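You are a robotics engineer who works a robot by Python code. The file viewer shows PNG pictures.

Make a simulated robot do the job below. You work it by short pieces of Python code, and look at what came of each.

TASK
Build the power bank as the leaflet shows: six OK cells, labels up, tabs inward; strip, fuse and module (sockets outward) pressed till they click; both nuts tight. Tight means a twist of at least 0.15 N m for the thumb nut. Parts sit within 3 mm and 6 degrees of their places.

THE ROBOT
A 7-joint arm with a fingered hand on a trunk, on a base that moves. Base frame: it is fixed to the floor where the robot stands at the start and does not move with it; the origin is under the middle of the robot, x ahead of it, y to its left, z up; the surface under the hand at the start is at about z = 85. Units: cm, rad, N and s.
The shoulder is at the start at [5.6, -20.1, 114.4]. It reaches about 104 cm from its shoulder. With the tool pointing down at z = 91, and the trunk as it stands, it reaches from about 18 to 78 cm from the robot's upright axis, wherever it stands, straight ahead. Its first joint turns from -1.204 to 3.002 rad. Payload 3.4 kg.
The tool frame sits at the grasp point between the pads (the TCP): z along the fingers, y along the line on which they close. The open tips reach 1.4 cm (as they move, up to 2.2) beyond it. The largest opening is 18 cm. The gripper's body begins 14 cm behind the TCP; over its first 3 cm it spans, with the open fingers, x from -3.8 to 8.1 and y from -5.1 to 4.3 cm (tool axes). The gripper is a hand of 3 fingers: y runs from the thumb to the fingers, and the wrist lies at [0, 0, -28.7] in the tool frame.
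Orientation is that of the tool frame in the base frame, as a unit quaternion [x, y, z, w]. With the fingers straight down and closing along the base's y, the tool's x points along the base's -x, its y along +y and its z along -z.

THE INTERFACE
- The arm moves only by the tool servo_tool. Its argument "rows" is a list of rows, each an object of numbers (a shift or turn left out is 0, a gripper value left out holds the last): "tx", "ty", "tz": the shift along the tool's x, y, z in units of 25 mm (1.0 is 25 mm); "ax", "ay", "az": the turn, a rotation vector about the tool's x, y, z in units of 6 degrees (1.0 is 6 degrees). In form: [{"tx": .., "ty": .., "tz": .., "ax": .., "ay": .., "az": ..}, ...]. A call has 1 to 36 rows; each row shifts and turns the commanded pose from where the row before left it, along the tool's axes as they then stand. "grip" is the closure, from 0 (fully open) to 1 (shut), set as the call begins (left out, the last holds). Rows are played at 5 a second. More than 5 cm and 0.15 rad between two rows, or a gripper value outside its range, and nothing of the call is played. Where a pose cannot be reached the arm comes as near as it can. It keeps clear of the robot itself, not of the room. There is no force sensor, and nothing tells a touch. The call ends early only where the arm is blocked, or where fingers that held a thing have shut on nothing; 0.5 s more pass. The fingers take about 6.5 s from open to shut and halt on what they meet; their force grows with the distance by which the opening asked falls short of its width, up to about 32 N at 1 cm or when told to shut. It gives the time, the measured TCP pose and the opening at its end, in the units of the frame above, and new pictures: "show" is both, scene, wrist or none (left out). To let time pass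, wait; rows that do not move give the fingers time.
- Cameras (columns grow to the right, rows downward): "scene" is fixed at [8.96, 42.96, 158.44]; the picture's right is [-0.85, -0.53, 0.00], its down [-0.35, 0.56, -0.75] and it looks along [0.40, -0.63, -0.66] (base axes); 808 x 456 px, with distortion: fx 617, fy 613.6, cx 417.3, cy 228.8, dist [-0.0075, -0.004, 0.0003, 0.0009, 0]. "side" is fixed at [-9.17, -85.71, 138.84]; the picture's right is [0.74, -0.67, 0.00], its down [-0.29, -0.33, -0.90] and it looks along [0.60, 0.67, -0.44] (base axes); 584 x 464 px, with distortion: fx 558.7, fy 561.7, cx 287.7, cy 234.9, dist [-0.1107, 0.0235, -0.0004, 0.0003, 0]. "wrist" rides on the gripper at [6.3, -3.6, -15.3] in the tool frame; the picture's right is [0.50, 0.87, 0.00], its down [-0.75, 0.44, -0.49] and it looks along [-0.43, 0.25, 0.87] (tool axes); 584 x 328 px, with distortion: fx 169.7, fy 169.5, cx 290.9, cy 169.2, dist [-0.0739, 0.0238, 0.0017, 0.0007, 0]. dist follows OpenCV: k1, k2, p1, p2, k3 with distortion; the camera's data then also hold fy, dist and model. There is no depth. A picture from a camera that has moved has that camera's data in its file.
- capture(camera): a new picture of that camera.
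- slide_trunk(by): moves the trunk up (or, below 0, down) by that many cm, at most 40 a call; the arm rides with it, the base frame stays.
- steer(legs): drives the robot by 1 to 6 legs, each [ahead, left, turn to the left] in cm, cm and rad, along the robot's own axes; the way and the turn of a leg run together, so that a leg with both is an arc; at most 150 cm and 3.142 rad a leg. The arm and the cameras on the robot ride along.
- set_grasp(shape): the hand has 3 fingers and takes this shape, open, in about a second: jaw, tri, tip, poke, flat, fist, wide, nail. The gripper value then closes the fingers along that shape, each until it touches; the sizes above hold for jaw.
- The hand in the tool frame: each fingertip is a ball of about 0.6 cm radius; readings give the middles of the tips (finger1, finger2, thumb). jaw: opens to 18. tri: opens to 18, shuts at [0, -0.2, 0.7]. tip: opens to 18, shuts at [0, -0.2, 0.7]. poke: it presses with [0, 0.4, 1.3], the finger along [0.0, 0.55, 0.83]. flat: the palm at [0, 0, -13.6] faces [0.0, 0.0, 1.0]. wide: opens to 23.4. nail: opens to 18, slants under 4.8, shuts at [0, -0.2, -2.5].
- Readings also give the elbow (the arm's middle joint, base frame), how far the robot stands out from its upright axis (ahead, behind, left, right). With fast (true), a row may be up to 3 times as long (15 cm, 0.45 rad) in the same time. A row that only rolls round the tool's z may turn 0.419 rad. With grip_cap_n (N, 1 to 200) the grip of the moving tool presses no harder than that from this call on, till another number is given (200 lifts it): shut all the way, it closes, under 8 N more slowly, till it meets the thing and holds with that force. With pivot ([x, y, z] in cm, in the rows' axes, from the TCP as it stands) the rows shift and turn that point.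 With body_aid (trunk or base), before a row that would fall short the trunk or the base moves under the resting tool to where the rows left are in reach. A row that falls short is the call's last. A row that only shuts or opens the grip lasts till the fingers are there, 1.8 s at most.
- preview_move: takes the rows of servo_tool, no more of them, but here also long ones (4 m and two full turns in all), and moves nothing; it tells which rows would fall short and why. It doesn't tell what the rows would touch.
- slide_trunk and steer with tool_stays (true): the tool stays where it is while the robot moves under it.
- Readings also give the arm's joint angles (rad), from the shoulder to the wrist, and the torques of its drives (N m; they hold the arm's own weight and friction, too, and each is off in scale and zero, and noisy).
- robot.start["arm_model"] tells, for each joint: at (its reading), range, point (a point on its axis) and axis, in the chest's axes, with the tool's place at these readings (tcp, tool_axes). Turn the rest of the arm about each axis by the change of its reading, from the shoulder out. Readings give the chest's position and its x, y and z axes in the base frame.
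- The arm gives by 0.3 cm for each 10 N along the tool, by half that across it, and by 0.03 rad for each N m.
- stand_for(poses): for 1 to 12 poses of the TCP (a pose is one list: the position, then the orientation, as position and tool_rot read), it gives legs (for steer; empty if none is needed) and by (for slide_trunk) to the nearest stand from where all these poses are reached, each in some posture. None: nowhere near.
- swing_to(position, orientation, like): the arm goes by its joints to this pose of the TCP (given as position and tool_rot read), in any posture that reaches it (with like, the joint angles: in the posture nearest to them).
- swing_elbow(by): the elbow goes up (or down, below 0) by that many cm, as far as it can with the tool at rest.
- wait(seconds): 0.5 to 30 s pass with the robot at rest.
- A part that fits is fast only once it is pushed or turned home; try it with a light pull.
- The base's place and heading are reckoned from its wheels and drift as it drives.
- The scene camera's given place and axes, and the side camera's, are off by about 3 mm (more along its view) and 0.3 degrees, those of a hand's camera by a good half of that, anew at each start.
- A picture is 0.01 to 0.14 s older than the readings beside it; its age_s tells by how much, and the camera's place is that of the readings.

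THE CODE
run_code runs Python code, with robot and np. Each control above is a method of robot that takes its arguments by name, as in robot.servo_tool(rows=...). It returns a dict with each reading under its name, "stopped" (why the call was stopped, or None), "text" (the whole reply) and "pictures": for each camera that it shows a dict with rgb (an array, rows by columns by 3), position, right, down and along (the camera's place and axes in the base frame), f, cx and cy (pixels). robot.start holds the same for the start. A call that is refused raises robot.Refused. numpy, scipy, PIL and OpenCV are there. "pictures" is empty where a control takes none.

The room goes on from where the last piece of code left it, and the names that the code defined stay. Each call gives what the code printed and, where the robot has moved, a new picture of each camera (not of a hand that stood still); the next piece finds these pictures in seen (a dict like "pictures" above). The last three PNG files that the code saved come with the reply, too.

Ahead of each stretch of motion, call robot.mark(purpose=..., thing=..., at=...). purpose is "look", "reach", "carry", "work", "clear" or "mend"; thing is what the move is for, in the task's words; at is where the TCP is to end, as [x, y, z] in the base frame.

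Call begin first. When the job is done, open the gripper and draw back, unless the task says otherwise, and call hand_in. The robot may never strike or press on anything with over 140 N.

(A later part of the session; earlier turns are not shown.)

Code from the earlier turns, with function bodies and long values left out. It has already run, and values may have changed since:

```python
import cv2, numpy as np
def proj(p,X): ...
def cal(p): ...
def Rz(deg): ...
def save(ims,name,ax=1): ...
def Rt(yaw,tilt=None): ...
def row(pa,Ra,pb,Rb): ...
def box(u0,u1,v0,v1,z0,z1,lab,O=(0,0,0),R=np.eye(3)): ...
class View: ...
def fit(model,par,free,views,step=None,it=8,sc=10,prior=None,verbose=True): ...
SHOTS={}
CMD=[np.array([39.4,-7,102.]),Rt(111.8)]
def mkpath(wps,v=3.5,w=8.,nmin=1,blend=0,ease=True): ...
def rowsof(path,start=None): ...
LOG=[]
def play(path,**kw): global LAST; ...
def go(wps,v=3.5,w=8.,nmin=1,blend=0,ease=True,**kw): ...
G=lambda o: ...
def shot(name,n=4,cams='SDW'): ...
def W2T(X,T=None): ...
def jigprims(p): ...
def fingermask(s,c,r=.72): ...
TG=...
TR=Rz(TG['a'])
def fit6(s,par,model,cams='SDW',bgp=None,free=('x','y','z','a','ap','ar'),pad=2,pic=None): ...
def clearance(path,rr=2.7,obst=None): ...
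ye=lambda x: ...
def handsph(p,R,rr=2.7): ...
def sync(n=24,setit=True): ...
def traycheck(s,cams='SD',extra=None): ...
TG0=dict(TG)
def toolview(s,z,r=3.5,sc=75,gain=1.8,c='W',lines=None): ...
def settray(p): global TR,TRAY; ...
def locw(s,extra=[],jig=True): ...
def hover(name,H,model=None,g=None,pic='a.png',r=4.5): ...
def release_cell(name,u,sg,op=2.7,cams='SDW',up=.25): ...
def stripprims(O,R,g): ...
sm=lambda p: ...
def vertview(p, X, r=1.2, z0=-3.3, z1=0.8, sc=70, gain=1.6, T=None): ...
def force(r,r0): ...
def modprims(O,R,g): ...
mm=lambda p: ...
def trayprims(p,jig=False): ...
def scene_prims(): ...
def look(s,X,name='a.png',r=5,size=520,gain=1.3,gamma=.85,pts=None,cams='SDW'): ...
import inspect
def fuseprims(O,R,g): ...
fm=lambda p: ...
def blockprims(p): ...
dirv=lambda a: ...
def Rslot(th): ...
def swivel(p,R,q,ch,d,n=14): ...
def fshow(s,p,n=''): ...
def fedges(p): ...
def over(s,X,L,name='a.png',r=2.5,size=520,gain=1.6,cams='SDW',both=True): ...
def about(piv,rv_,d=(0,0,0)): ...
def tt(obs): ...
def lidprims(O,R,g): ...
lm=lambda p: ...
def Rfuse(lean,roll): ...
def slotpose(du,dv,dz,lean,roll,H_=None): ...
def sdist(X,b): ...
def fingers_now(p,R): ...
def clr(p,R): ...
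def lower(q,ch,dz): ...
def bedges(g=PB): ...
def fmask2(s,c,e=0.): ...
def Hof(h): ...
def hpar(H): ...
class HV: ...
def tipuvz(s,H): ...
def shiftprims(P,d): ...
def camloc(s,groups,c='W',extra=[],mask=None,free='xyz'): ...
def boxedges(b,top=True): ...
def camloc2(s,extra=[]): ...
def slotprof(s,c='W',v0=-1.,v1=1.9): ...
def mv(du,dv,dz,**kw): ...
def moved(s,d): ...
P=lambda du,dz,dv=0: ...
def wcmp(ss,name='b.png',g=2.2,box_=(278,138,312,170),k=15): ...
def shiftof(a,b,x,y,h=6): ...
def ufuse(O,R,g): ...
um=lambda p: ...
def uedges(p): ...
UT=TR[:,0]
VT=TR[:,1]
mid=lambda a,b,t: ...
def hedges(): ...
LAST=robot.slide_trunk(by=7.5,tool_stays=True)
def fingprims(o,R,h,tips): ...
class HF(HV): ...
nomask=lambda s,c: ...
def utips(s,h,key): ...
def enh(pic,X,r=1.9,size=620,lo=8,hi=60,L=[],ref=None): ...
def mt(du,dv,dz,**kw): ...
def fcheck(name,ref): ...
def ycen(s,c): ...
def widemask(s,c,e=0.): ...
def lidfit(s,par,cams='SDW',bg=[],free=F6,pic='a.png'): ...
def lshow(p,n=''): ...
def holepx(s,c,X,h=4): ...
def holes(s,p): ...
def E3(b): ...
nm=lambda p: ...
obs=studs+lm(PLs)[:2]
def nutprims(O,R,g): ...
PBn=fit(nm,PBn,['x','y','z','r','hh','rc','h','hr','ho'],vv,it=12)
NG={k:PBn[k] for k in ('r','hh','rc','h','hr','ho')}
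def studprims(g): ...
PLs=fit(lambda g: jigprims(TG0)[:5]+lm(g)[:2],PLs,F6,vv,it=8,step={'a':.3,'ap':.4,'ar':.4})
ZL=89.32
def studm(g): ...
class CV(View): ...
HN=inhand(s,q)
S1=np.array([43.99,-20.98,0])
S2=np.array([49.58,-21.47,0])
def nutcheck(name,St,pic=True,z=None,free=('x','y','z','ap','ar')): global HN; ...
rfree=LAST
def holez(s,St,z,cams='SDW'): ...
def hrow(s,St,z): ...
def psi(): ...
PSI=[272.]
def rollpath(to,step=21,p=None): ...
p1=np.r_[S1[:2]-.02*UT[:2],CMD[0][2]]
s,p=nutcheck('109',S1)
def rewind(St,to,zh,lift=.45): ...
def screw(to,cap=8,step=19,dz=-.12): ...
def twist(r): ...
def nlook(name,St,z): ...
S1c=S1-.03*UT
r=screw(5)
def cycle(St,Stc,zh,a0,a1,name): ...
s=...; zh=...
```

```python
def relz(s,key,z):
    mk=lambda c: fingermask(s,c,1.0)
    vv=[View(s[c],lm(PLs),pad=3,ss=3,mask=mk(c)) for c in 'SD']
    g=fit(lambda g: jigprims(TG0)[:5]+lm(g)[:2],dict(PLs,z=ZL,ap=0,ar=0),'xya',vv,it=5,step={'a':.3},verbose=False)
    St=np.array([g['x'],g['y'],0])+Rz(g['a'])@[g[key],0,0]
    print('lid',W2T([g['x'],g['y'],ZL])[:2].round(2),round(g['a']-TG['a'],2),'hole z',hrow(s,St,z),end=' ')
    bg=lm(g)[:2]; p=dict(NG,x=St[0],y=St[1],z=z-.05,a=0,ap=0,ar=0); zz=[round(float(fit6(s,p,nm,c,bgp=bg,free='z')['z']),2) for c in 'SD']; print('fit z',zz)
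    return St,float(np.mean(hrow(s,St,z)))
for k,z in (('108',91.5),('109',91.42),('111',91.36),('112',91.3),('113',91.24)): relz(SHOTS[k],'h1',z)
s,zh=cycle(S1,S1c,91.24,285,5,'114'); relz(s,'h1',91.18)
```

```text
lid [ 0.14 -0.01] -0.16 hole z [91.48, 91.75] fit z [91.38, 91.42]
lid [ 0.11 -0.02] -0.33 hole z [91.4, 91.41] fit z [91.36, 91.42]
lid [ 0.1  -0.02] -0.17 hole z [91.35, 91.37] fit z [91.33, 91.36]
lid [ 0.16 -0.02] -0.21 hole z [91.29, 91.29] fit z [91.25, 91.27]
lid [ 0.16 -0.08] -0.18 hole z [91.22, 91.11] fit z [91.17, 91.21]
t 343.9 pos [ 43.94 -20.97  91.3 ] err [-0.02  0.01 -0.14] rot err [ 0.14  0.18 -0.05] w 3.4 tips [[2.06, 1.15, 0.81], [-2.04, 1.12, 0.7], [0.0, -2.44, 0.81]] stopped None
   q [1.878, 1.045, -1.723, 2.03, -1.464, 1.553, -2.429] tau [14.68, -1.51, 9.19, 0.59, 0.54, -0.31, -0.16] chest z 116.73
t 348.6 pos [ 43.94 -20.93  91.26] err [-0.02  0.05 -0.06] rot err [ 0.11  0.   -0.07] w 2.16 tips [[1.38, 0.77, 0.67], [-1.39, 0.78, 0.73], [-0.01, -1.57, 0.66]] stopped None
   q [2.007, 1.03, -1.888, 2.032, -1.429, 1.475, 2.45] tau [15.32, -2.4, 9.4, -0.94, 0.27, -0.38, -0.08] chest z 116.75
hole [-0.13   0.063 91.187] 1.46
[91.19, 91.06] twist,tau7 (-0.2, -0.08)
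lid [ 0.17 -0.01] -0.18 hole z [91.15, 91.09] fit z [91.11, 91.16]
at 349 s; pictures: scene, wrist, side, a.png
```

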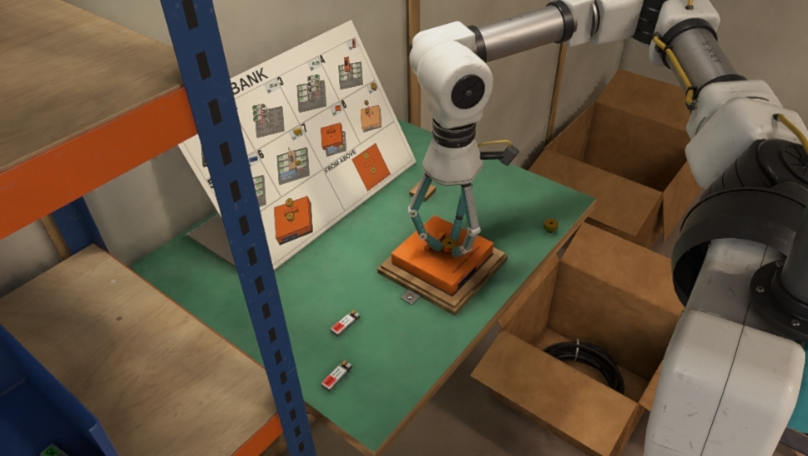

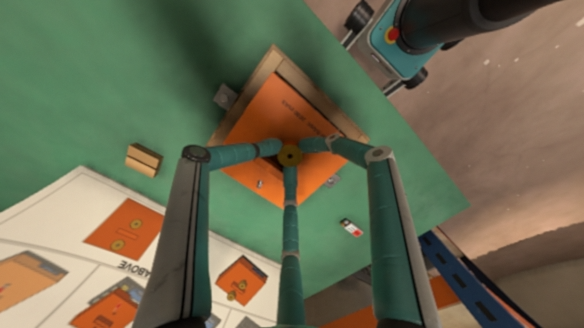

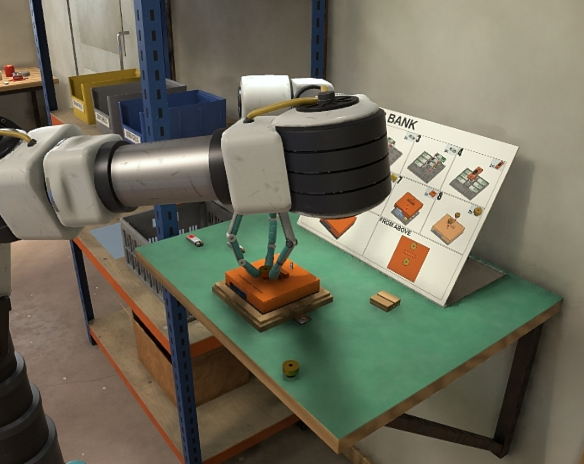

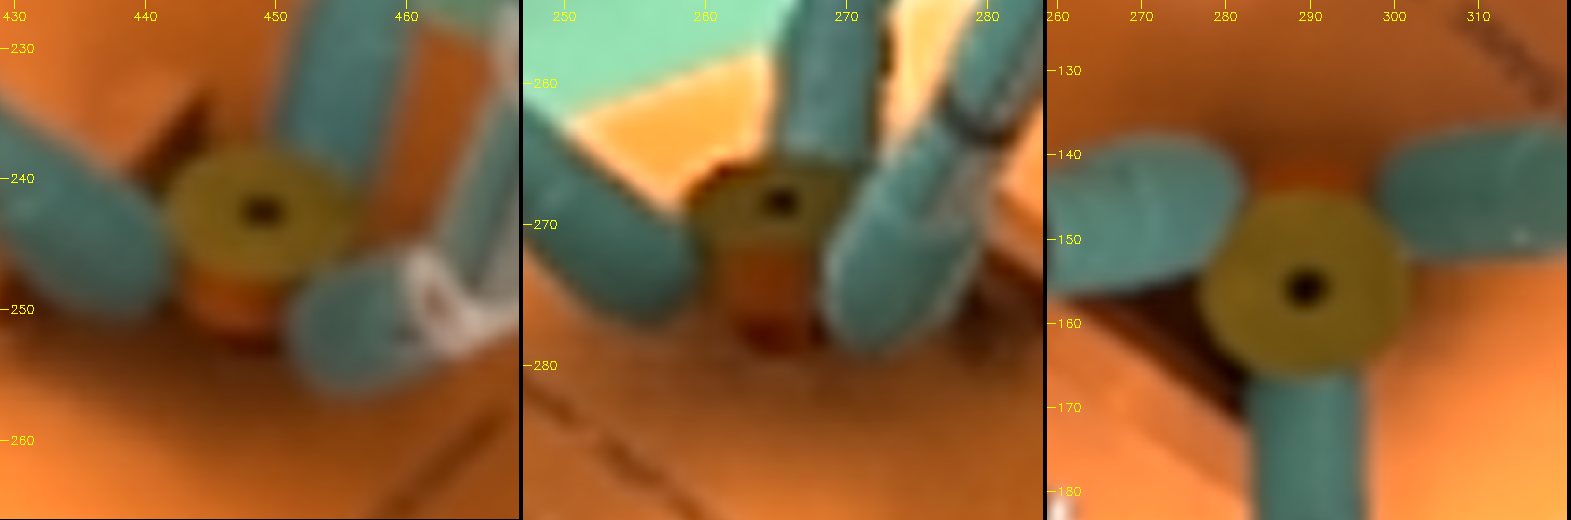

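```python
def tight(r): return abs(twist(r)[0])>4 or r['joint torques'][6]>.02
def seg_cycle(St,Stc,zh,a0,a1,n=3):
    rewind(Stc,a0,zh); A=np.linspace(a0,a1,n+1)[1:]
    r=screw(A[0],dz=-.08); print('   ',round(PSI[0]),twist(r))
    for a in A[1:]:
        if tight(r): break
        r=play(rollpath(a,19)); print('   ',round(PSI[0]),twist(r))
    return r
r=seg_cycle(S1,S1c,91.16,285,5)
s,zh=nlook('115',S1,91.08); relz(s,'h1',91.08)
```

```text
t 353.1 pos [ 43.98 -20.91  91.35] err [ 0.02  0.07 -0.01] rot err [ 0.14  0.18 -0.21] w 3.61 tips [[2.22, 1.25, 0.79], [-2.08, 0.95, 0.77], [0.04, -2.44, 0.73]] stopped None
   q [1.89, 1.04, -1.74, 2.026, -1.461, 1.548, -2.426] tau [15.07, -2.35, 8.53, 0.23, 0.46, -0.49, -0.25] chest z 116.7
t 355.8 pos [ 44.   -20.96  91.19] err [ 0.04  0.02 -0.09] rot err [-0.02  0.23  0.27] w 2.14 tips [[1.38, 0.7, 0.7], [-1.43, 0.83, 0.71], [0.04, -1.47, 0.73]] stopped None
   q [1.913, 1.038, -1.773, 2.03, -1.461, 1.529, -0.803] tau [14.99, -2.15, 8.87, 1.05, 1.13, -0.52, 0.01] chest z 116.8
    192 (-0.6, 0.01)
t 357.7 pos [ 43.79 -20.89  91.28] err [-0.17  0.09  0.  ] rot err [-0.07 -0.09  0.43] w 2.26 tips [[1.38, 0.59, 0.59], [-1.08, 1.08, 0.58], [-0.01, -1.74, 0.73]] stopped None
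   q [1.943, 1.037, -1.81, 2.033, -1.452, 1.511, 0.824] tau [15.41, -1.67, 10.09, -1.03, 0.46, -0.51, 0.11] chest z 116.82
    98 (-7.1, 0.11)
hole [ 0.009 -0.012 91.183] 0.16
[91.19, 91.17] twist,tau7 (-7.1, 0.11)
lid [ 0.17 -0.02] -0.14 hole z [91.15, 91.22] fit z [91.12, 91.17]
at 358 s; pictures: scene, wrist, side, a.png
```

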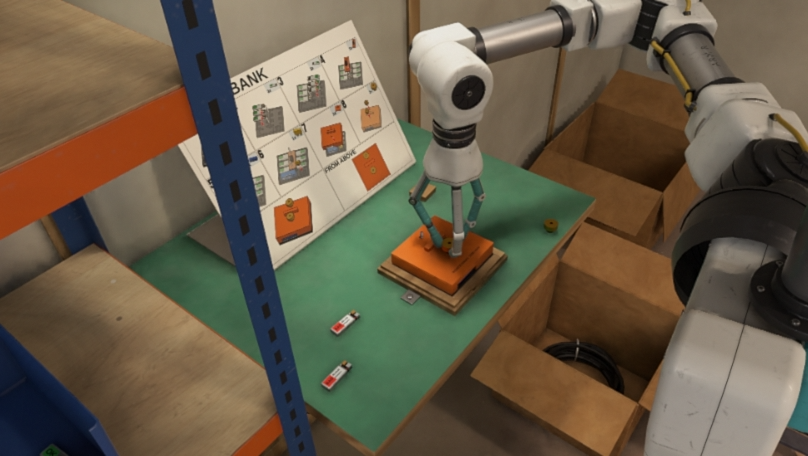

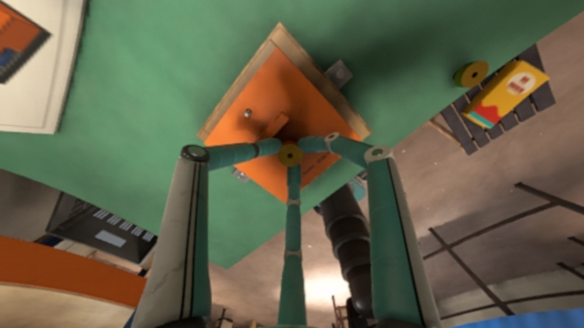

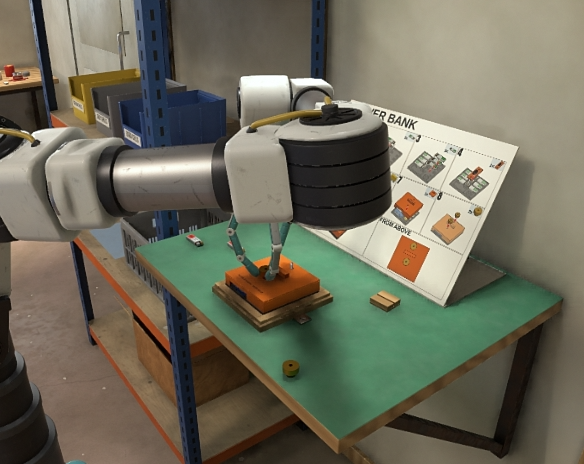

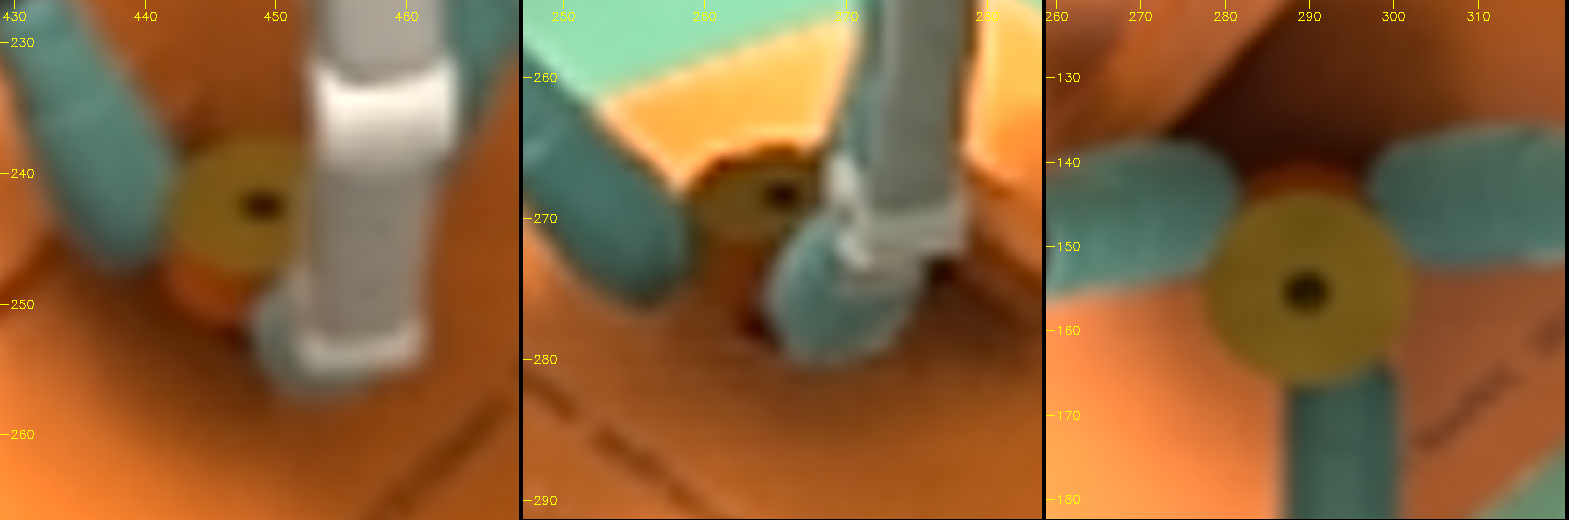

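```python
c=robot.capture(camera='wrist'); print([k for k in c.keys()]); print(c['text'][:400])
T7=[(l[2]['joint angles'][6],l[2]['joint torques'][6],l[1][2,2]) for l in LOG]; T7=np.array(T7); d=np.r_[0,np.diff(T7[:,0])]; dn=T7[:,2]<-.999
for nm_,m in (('cw',d>.1),('ccw',d<-.1),('still',abs(d)<.1)):
    m=m&dn; m[-2:]=False; print(nm_,m.sum(),T7[m,1].mean().round(3),T7[m,1].std().round(3))
```

```text
['stopped', 'text', 'taken', 'pictures']
taken
cw 20 -0.085 0.032
ccw 23 -0.113 0.049
still 88 -0.11 0.042
at 358 s; pictures: none, as the robot has not moved
```

```python
def nip(da,cap):
    a=PSI[0]; PSI[0]=a-da; p=CMD[0].copy()
    r=play([(p,Rt(a-da*t)) for t in (.2,.6,1)],grip=G(.6),grip_cap_n=cap); print('   psi',round(PSI[0]),'twist',twist(r)[0],'torque',round(r['joint torques'][6]+.085,2)); return r
r=nip(12,16)
s,zh=nlook('116',S1,91.15); relz(s,'h1',91.15)
```

```text
t 358.9 pos [ 43.88 -20.98  91.12] err [-0.08 -0.   -0.16] rot err [0.25 0.24 0.43] w 2.26 tips [[1.3, 0.66, 0.62], [-1.1, 0.93, 0.6], [0.02, -1.6, 0.55]] stopped None
   q [1.962, 1.038, -1.838, 2.032, -1.443, 1.496, 1.025] tau [16.93, -1.78, 9.1, -1.11, 0.05, -0.59, 0.23] chest z 116.86
   psi 86 twist -4.0 torque 0.32
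hole [-0.199  0.025 91.098] 2.13
[91.44, 90.73] twist,tau7 (-4.0, 0.23)
lid [ 0.15 -0.02] -0.47 hole z [91.43, 92.1] fit z [91.12, 91.18]
at 359 s; pictures: scene, wrist, side, a.png
```

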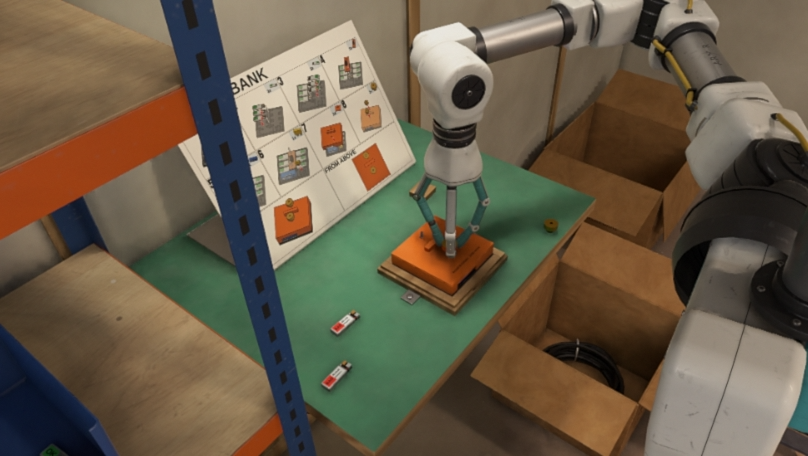

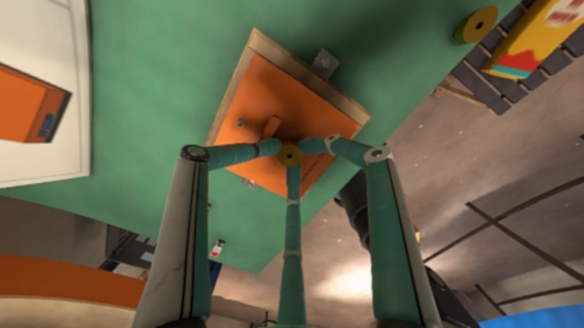

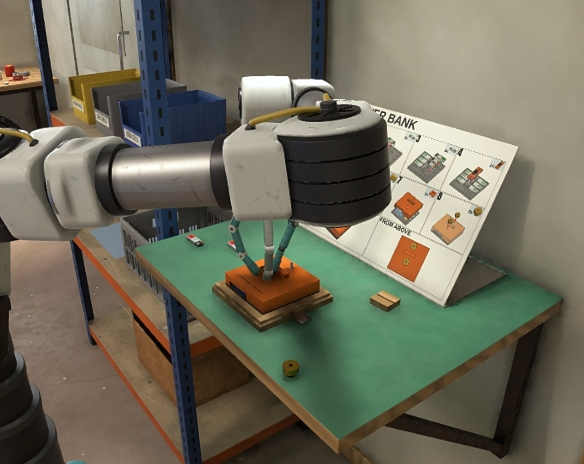

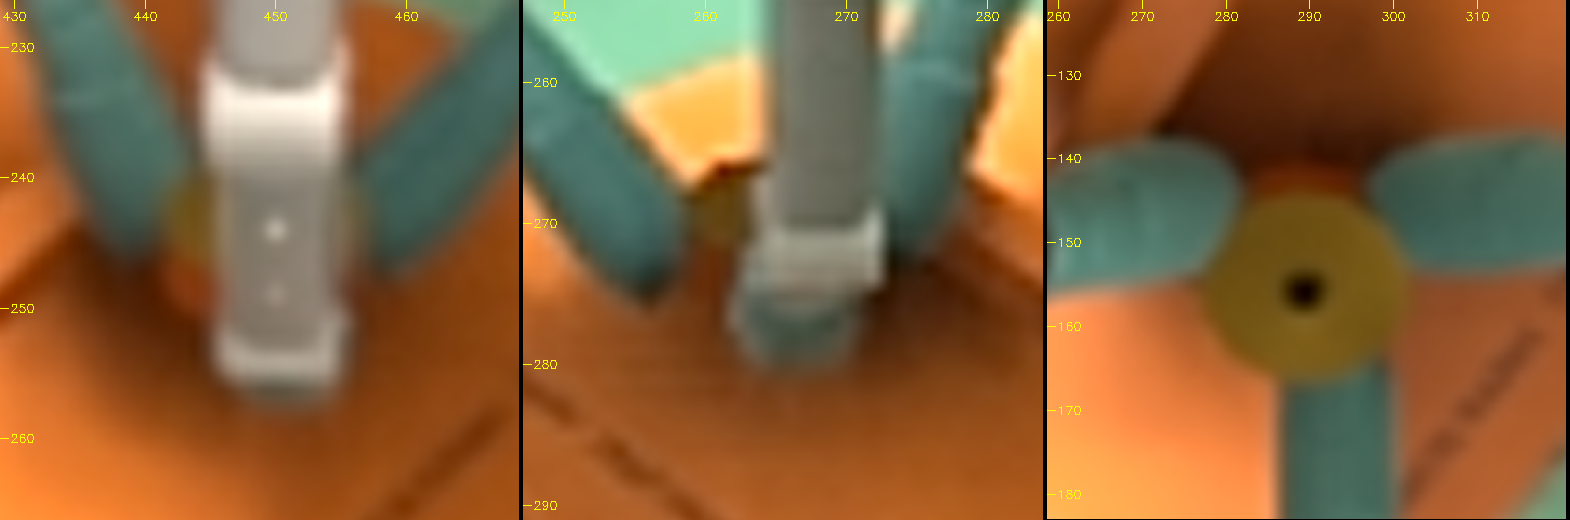

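```python
robot.mark(purpose='clear',thing='thumb nut',at=list(map(float,CMD[0]+[0,0,2.2])))
p0=CMD[0].copy(); R0_=CMD[1].copy()
r=play([(p0,R0_),(p0+[0,0,.35],R0_),(p0+[0,0,1.1],R0_),(p0+[0,0,1.9],R0_)],grip=G(3.6))
XBn=np.array([PBn['x'],PBn['y'],0]); robot.mark(purpose='reach',thing='thumb nut',at=list(map(float,XBn+[0,0,87.1])))
wps=[(CMD[0]+[-.5,-.8,.5],Rt(93),2),(XBn+[0,0,92.3],Rt(175),2.5),(XBn+[0,0,89.0],Rt(175),1.2)]
r=go(wps,blend=.8)
s=shot('117'); print(s['M']-CMD[0])
for c in ('W','S','SW'): 
    q=fit6(s,PBn,nm,c,free='xy'); print(c,round(q['x'],3),round(q['y'],3))
save([look(s,XBn+[0,0,86.9],None,r=4,cams='SW',size=400),look(s,S1+[0,0,90.2],None,r=3,cams='SW',size=400,gain=1.)],'a.png');
```

```text
t 361.2 pos [ 44.05 -21.1   93.01] err [ 0.09 -0.12 -0.17] rot err [ 0.32 -0.01 -0.06] w 3.79 tips [[2.11, 1.22, 0.72], [-2.05, 1.22, 0.71], [0.06, -2.46, 0.72]] stopped None
   q [1.986, 1.037, -1.815, 2.021, -1.414, 1.529, 1.026] tau [15.64, -3.33, 9.06, 0.26, 0.83, -0.11, -0.1] chest z 116.86
t 364.9 pos [ 33.35 -39.07  89.12] err [-0.17 -0.04  0.12] rot err [ 0.23  0.1  -0.04] w 3.72 tips [[2.11, 1.22, 0.72], [-2.05, 1.22, 0.71], [0.06, -2.46, 0.72]] stopped None
   q [1.988, 1.682, -1.826, 2.187, -1.566, 1.644, -0.972] tau [5.5, -4.08, 8.24, 1.31, 0.67, -0.3, -0.08] chest z 116.77
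[-0.07772742 -0.08384315  0.07071472]
W 33.519 -38.99
S 33.511 -39.051
SW 33.517 -38.99
at 365 s; pictures: scene, wrist, side, a.png
```

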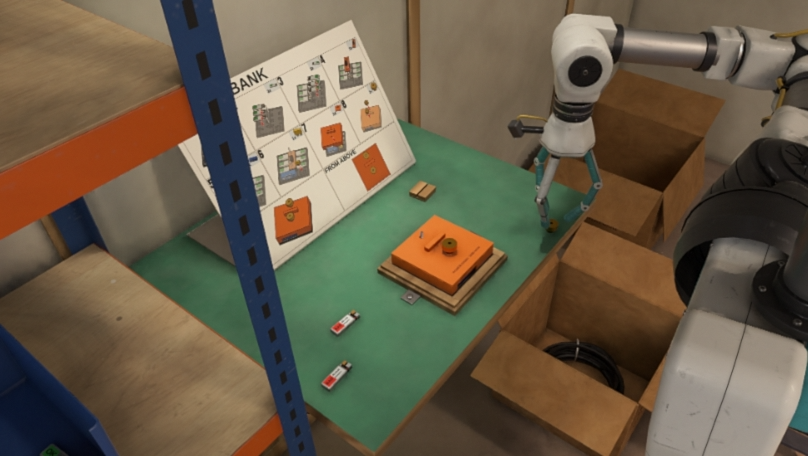

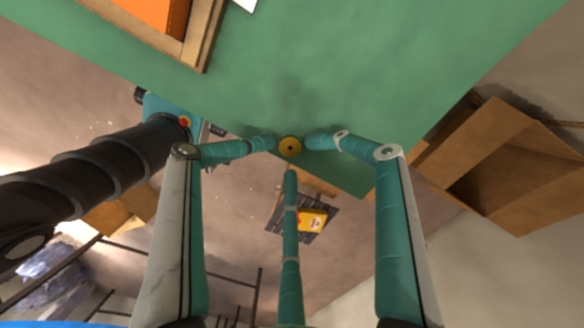

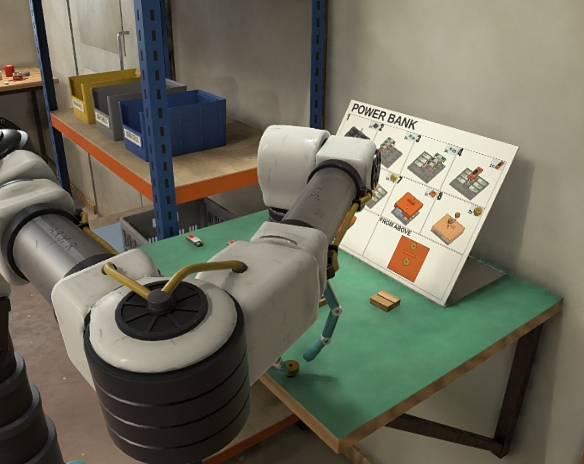

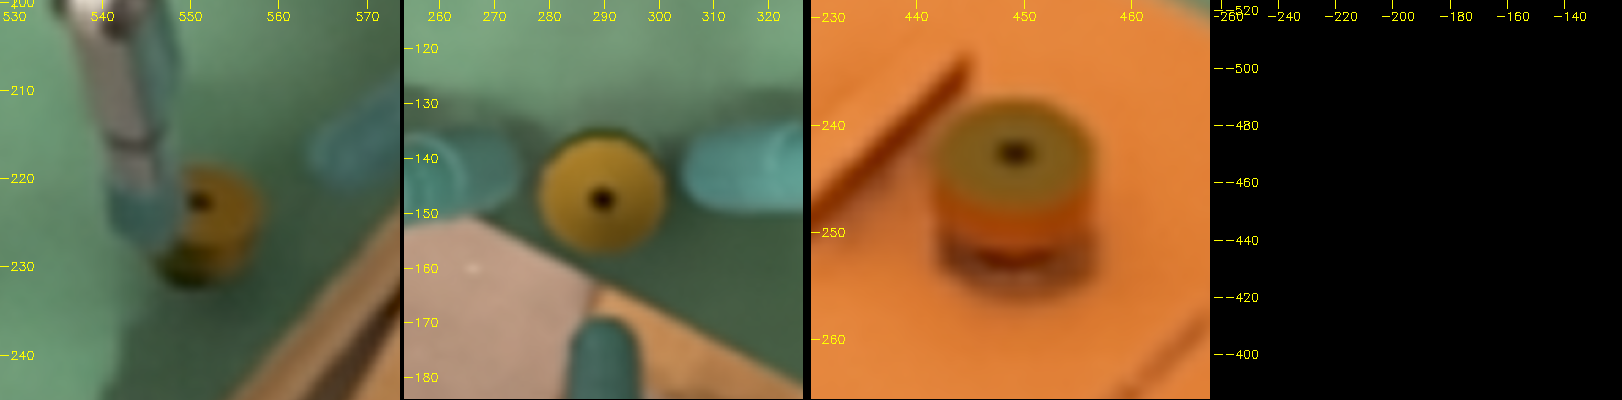

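```python
def lidxy(s,cams='S'):
    vv=[View(s[c],lm(PLs),pad=3,ss=3,mask=fingermask(s,c,1.0)) for c in cams]
    g=fit(lambda g: jigprims(TG0)[:5]+lm(g)[:2],dict(PLs,z=ZL,ap=0,ar=0),'xya',vv,it=6,step={'a':.3},verbose=False)
    return [np.array([g['x'],g['y'],0])+Rz(g['a'])@[g[k],0,0] for k in ('h1','h2')]
a,b=lidxy(SHOTS['103']),lidxy(s); print('moved',((b[0]-a[0])@TR).round(3),((b[1]-a[1])@TR).round(3))
print('far stud px shift',shiftof(SHOTS['103']['S'],s['S'],*np.round(proj(cal(s['S']),S2+[0,0,89.9])).astype(int),5))
S2n=S2+(b[1]-a[1]); print(S2n)
r=go([(np.array([33.52,-39.01,87.12]),Rt(175))],v=.9)
r=play([(CMD[0].copy(),CMD[1].copy())],grip=G(1.0),grip_cap_n=8)
assert 2<r['grip_width']<2.7
robot.mark(purpose='carry',thing='thumb nut',at=list(map(float,S2n+[0,0,91.5])))
S2c=S2n-.06*UT
wps=[(CMD[0]+[0,0,1.5],None,.9),(CMD[0]+[3,3,5.8],Rt(190),2.8),(S2c+[0,0,93.9],Rt(300),2.8),(S2c+[0,0,92.9],Rt(300),.5)]
pth=mkpath(wps,blend=.8); nb=box(-1.3,1.3,-1.3,1.3,89.3,91.2,'n',S1)
print(np.min([[float(sdist(pp+[0,0,-1.1],b))-1.3 for b in obs+[nb]] for pp,RR in pth],0).round(2))
r=go(wps,blend=.8); PSI[0]=300.
HN=(np.array([0,.08,.18]),HN[1]); s,p=nutcheck('118',S2n)
```

```text
moved [0.03  0.005 0.   ] [0.03 0.   0.  ]
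far stud px shift [0.04 0.02]
[ 49.60958533 -21.47211491   0.        ]
t 366.3 pos [ 33.5  -39.01  87.13] err [-0.02  0.    0.01] rot err [ 0.23  0.1  -0.16] w 3.72 tips [[2.11, 1.22, 0.72], [-2.05, 1.22, 0.71], [0.06, -2.46, 0.72]] stopped None
   q [1.951, 1.682, -1.85, 2.187, -1.597, 1.592, -0.972] tau [5.51, -3.82, 8.02, 1.33, 0.65, -0.28, -0.14] chest z 116.77
t 367.2 pos [ 33.5  -39.03  87.1 ] err [-0.02 -0.02 -0.02] rot err [ 0.23  0.1  -0.16] w 2.43 tips [[1.36, 0.74, 0.59], [-1.35, 0.72, 0.58], [-0.01, -1.48, 0.58]] stopped None
   q [1.951, 1.682, -1.85, 2.187, -1.597, 1.592, -0.972] tau [5.59, -4.16, 8.49, 1.71, 0.8, -0.19, -0.12] chest z 116.77
[ 3.32 -0.15  1.18  1.32  1.75]
t 372.0 pos [ 49.6  -21.51  92.85] err [ 0.05 -0.04 -0.05] rot err [ 0.14 -0.21  0.25] w 2.33 tips [[1.36, 0.74, 0.59], [-1.35, 0.72, 0.58], [0.1, -1.59, 0.73]] stopped None
   q [1.936, 0.974, -1.773, 1.85, -1.428, 1.545, -2.81] tau [16.81, -2.03, 9.55, -0.23, 0.72, -0.29, -0.09] chest z 116.65
M-CMD [ 0.103  0.036 -0.002] nut top [-0.078  0.118 92.851] [-0.068  0.125 92.89 ] 5.9 0.3 [('S', [-0.005, 0.152]), ('D', [-0.218, 0.176]), ('W', [-0.054, 0.092])]
in hand [0.115 0.022 0.048] [54.72  0.23 -0.23]
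at 372 s; pictures: scene, wrist, side, a.png
```

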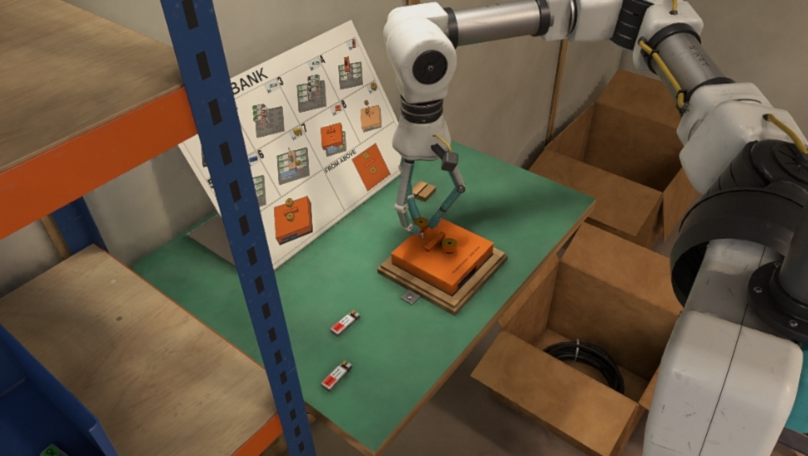

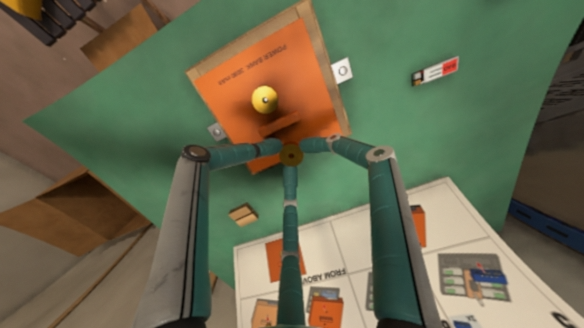

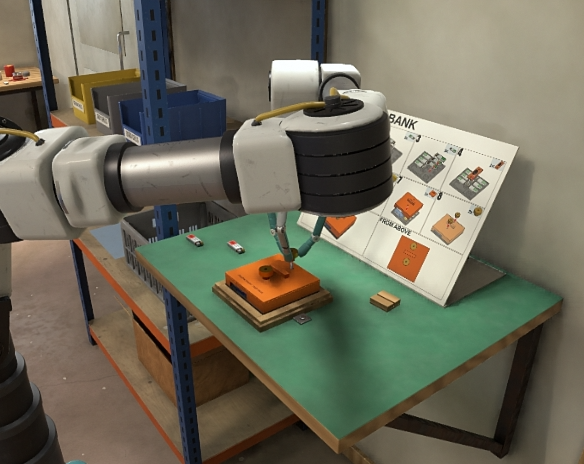

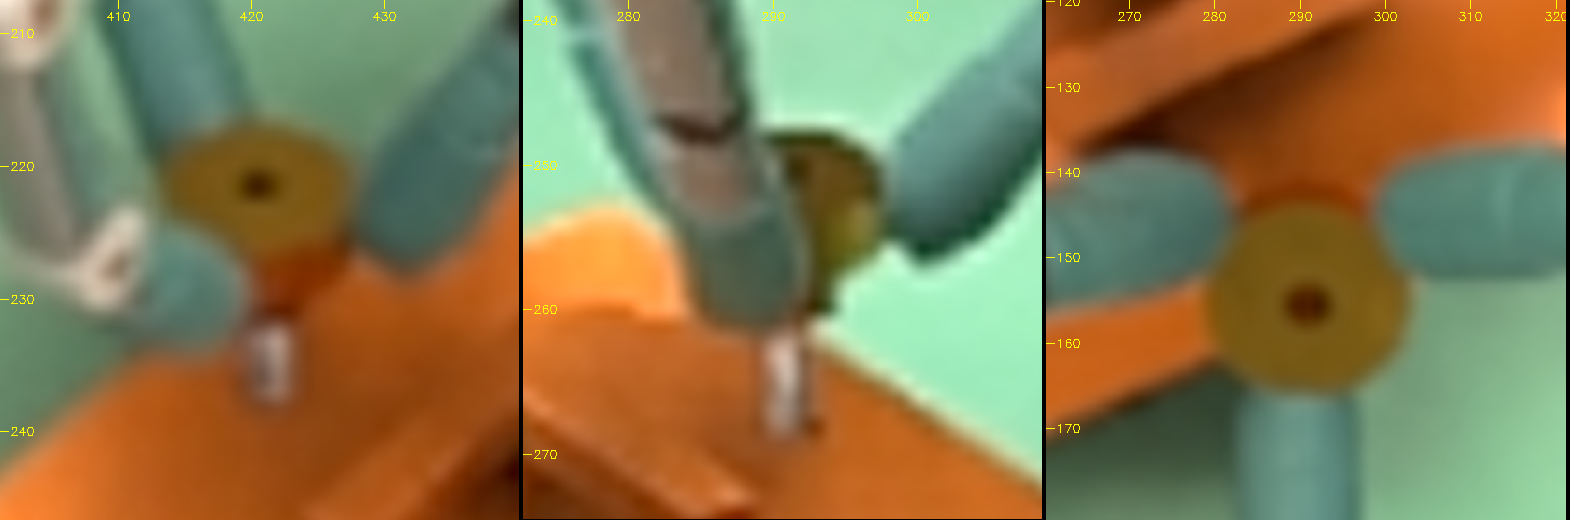

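```python
rfree=LAST
r=go([(CMD[0]-.12*VT+[0,0,-.25],None),(CMD[0]-.12*VT+[0,0,-.5],None)],v=.2); print(force(r,rfree))
s,p=nutcheck('119',S2n)
X=np.array([p[k] for k in 'xyz']); print(holepx(s,'S',X,3),proj(cal(s['S']),S2n+[0,0,p['z']]),proj(cal(s['S']),S2n+[0,0,90]))
```

```text
t 373.4 pos [ 49.47 -21.43  92.33] err [-0.07  0.16 -0.07] rot err [0.02 0.26 0.16] w 2.33 tips [[1.36, 0.74, 0.59], [-1.35, 0.72, 0.58], [0.1, -1.59, 0.73]] stopped None
   q [1.925, 0.972, -1.777, 1.847, -1.433, 1.541, -2.81] tau [16.62, -2.36, 9.43, -0.08, 0.7, -0.29, -0.05] chest z 116.65
[ 0.  -0.6  0.5]
M-CMD [-0.03   0.107 -0.042] nut top [-0.06  -0.023 92.174] [-0.073 -0.001 92.272] 8.9 2.0 [('S', [-0.103, 0.003]), ('D', [-0.237, 0.107]), ('W', [-0.029, -0.043])]
in hand [0.047 0.046 0.213] [54.81 -0.2  -0.02]
[421.24139233 224.31340599] [420.6856429  224.09144566] [420.72473607 233.94945129]
at 373 s; pictures: scene, wrist, side, a.png
```

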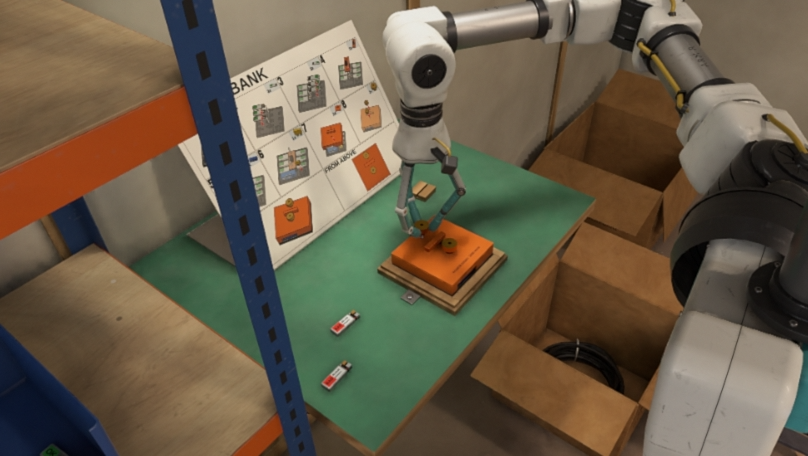

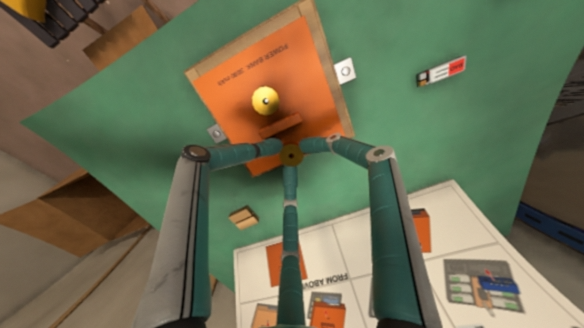

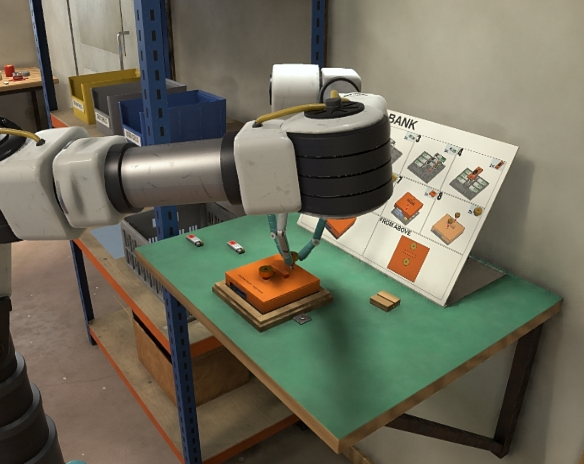

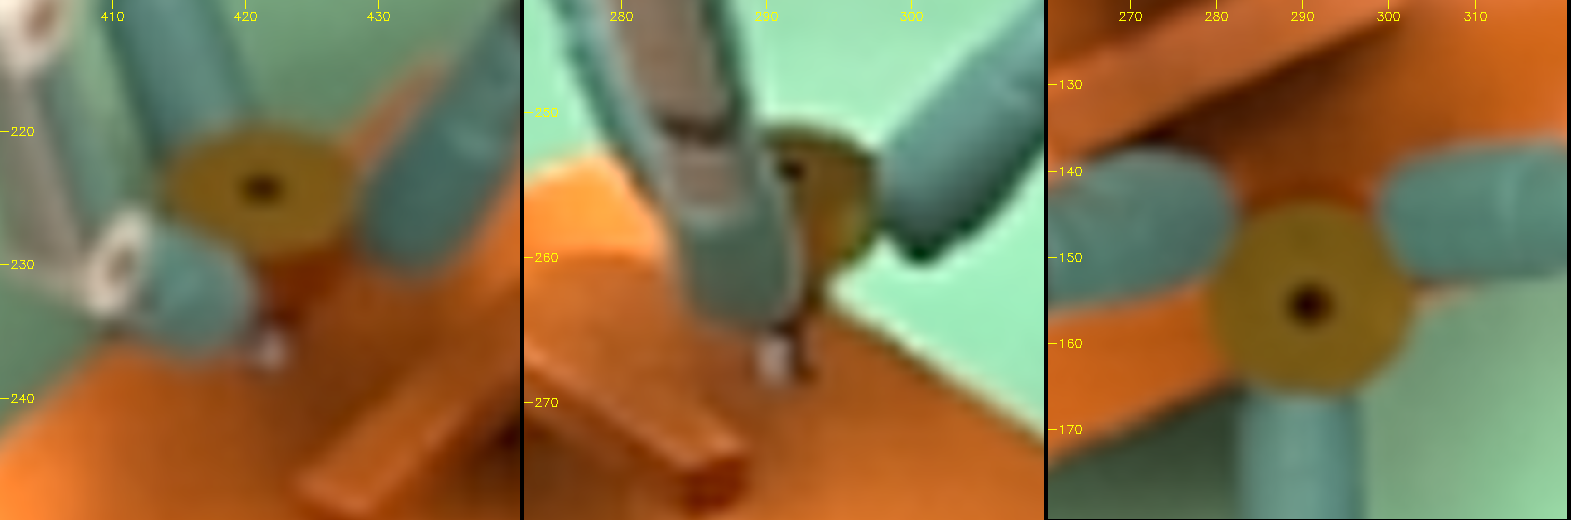

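```python
r=go([(np.r_[CMD[0][:2]+.02*UT[:2],91.38],None)],v=.25); print(force(r,rfree))
s,p=nutcheck('120',S2n); print(hrow(s,S2n-.05*UT,91.5))
```

```text
t 375.4 pos [ 49.56 -21.52  91.38] err [ 0.    0.07 -0.  ] rot err [0.02 0.26 0.16] w 2.47 tips [[1.36, 0.74, 0.59], [-1.37, 0.67, 0.61], [-0.01, -1.67, 0.6]] stopped None
   q [1.909, 0.972, -1.78, 1.847, -1.445, 1.529, -2.812] tau [15.88, -1.92, 8.09, 0.27, 0.39, -0.44, -0.09] chest z 116.65
[0.3 0.2 2.7]
M-CMD [0.049 0.014 0.047] nut top [-0.063 -0.051 91.44 ] [-0.072 -0.039 91.466] 3.0 0.7 [('S', [-0.018, -0.04]), ('D', [-0.124, 0.032]), ('W', [-0.064, -0.053])]
in hand [ 0.074  0.006 -0.046] [54.91 -0.13 -0.02]
[91.48, 91.49]
at 375 s; pictures: scene, wrist, side, a.png
```

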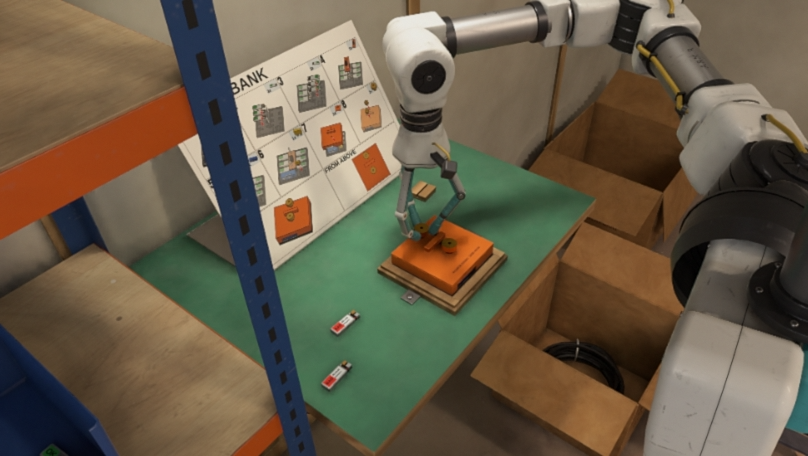

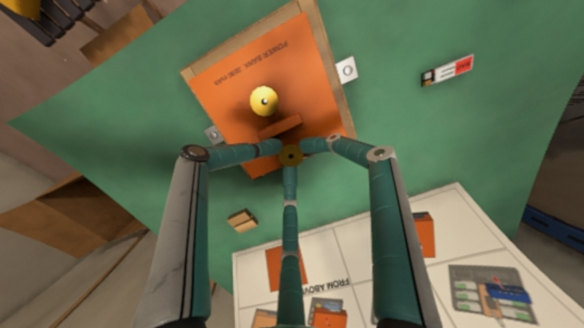

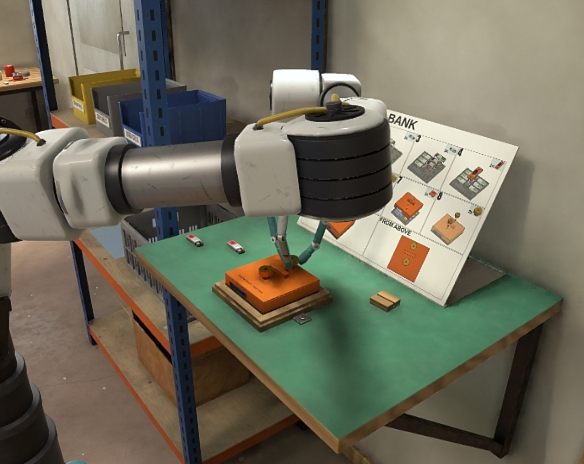

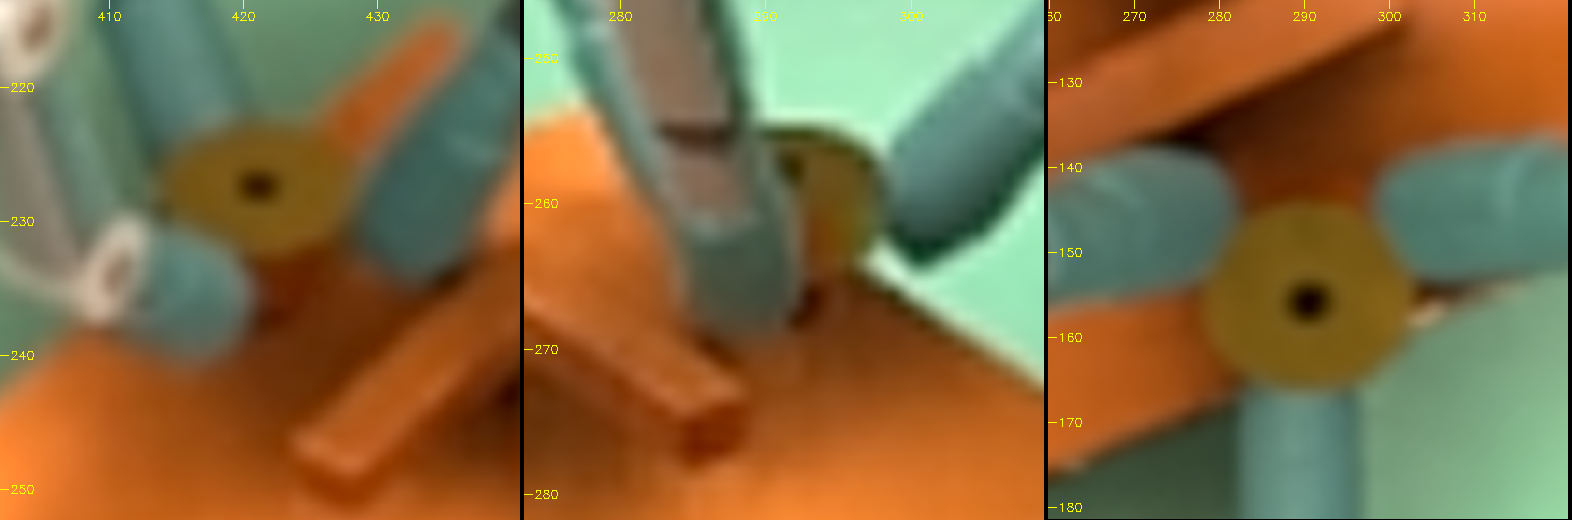

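```python
S2m=S2n-.05*UT-.03*VT; S2c=S2m-.01*UT-.03*VT
robot.mark(purpose='work',thing='thumb nut',at=list(map(float,S2m+[0,0,91.25])))
p1=np.r_[S2c[:2],91.32]; PSI[0]=293.
path=[(p1,Rt(293))]+rollpath(-22,19,p1); pv=robot.preview_move(rows=rowsof(path))['text']; print(pv); assert 'every row' in pv
r=play(path); print(force(r,rfree))
def nz(s,St,z):
    bg=lm(PLs)[:2]; p=dict(NG,x=St[0],y=St[1],z=z,a=0,ap=0,ar=0); zz=[round(float(fit6(s,p,nm,c,bgp=bg,free='z')['z']),2) for c in 'SDW']; print('fit z',zz,'twist,tau7',twist(s['r']))
s=shot('121'); nz(s,S2m,91.4)
r=rewind(S2c,303,91.42); s=shot('122'); nz(s,S2m,91.4); print(hrow(s,S2m,91.42))
r=screw(-22); s=shot('123'); nz(s,S2m,91.33); look(s,S2m+[0,0,90.6],'a.png',r=3.2,gain=1.4);
```

```text
every row is in reach
fingertips at the last pose, as now bent (base frame): [[48.5, -20.2, 90.7], [51.0, -21.4, 90.7], [48.9, -23.0, 90.7]]
t 379.8 pos [ 49.55 -21.5   91.35] err [0.01 0.03 0.03] rot err [ 0.07 -0.25  0.21] w 2.23 tips [[1.36, 0.74, 0.59], [-1.44, 0.74, 0.68], [0.02, -1.61, 0.71]] stopped None
   q [2.056, 0.949, -1.983, 1.855, -1.388, 1.422, 2.798] tau [15.5, -4.06, 7.85, 0.68, 1.04, -0.13, -0.06] chest z 116.99
[ 1.  -2.7  3.8]
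fit z [91.4, 91.35, 91.29] twist,tau7 (0.7, -0.06)
t 384.7 pos [ 49.47 -21.36  91.61] err [-0.07  0.17 -0.01] rot err [-0.1   0.05  0.28] w 3.56 tips [[2.06, 1.22, 0.68], [-2.15, 1.23, 0.68], [-0.02, -2.47, 0.69]] stopped None
   q [1.899, 0.972, -1.759, 1.85, -1.449, 1.539, -2.859] tau [16.46, -1.88, 8.55, 0.17, 0.45, -0.07, -0.12] chest z 116.56
fit z [91.38, 91.34, 91.53] twist,tau7 (0.1, -0.12)
[91.41, 91.71]
t 389.8 pos [ 49.6  -21.54  91.46] err [ 0.06 -0.01 -0.04] rot err [0.16 0.2  0.32] w 2.38 tips [[1.52, 0.8, 0.65], [-1.32, 0.82, 0.53], [-0.03, -1.6, 0.55]] stopped None
   q [2.042, 0.951, -1.962, 1.85, -1.388, 1.438, 2.794] tau [16.72, -3.69, 9.42, -1.17, 0.62, -0.34, -0.04] chest z 116.77
fit z [91.23, 91.28, 91.33] twist,tau7 (-1.7, -0.04)
at 390 s; pictures: scene, wrist, side, a.png
```

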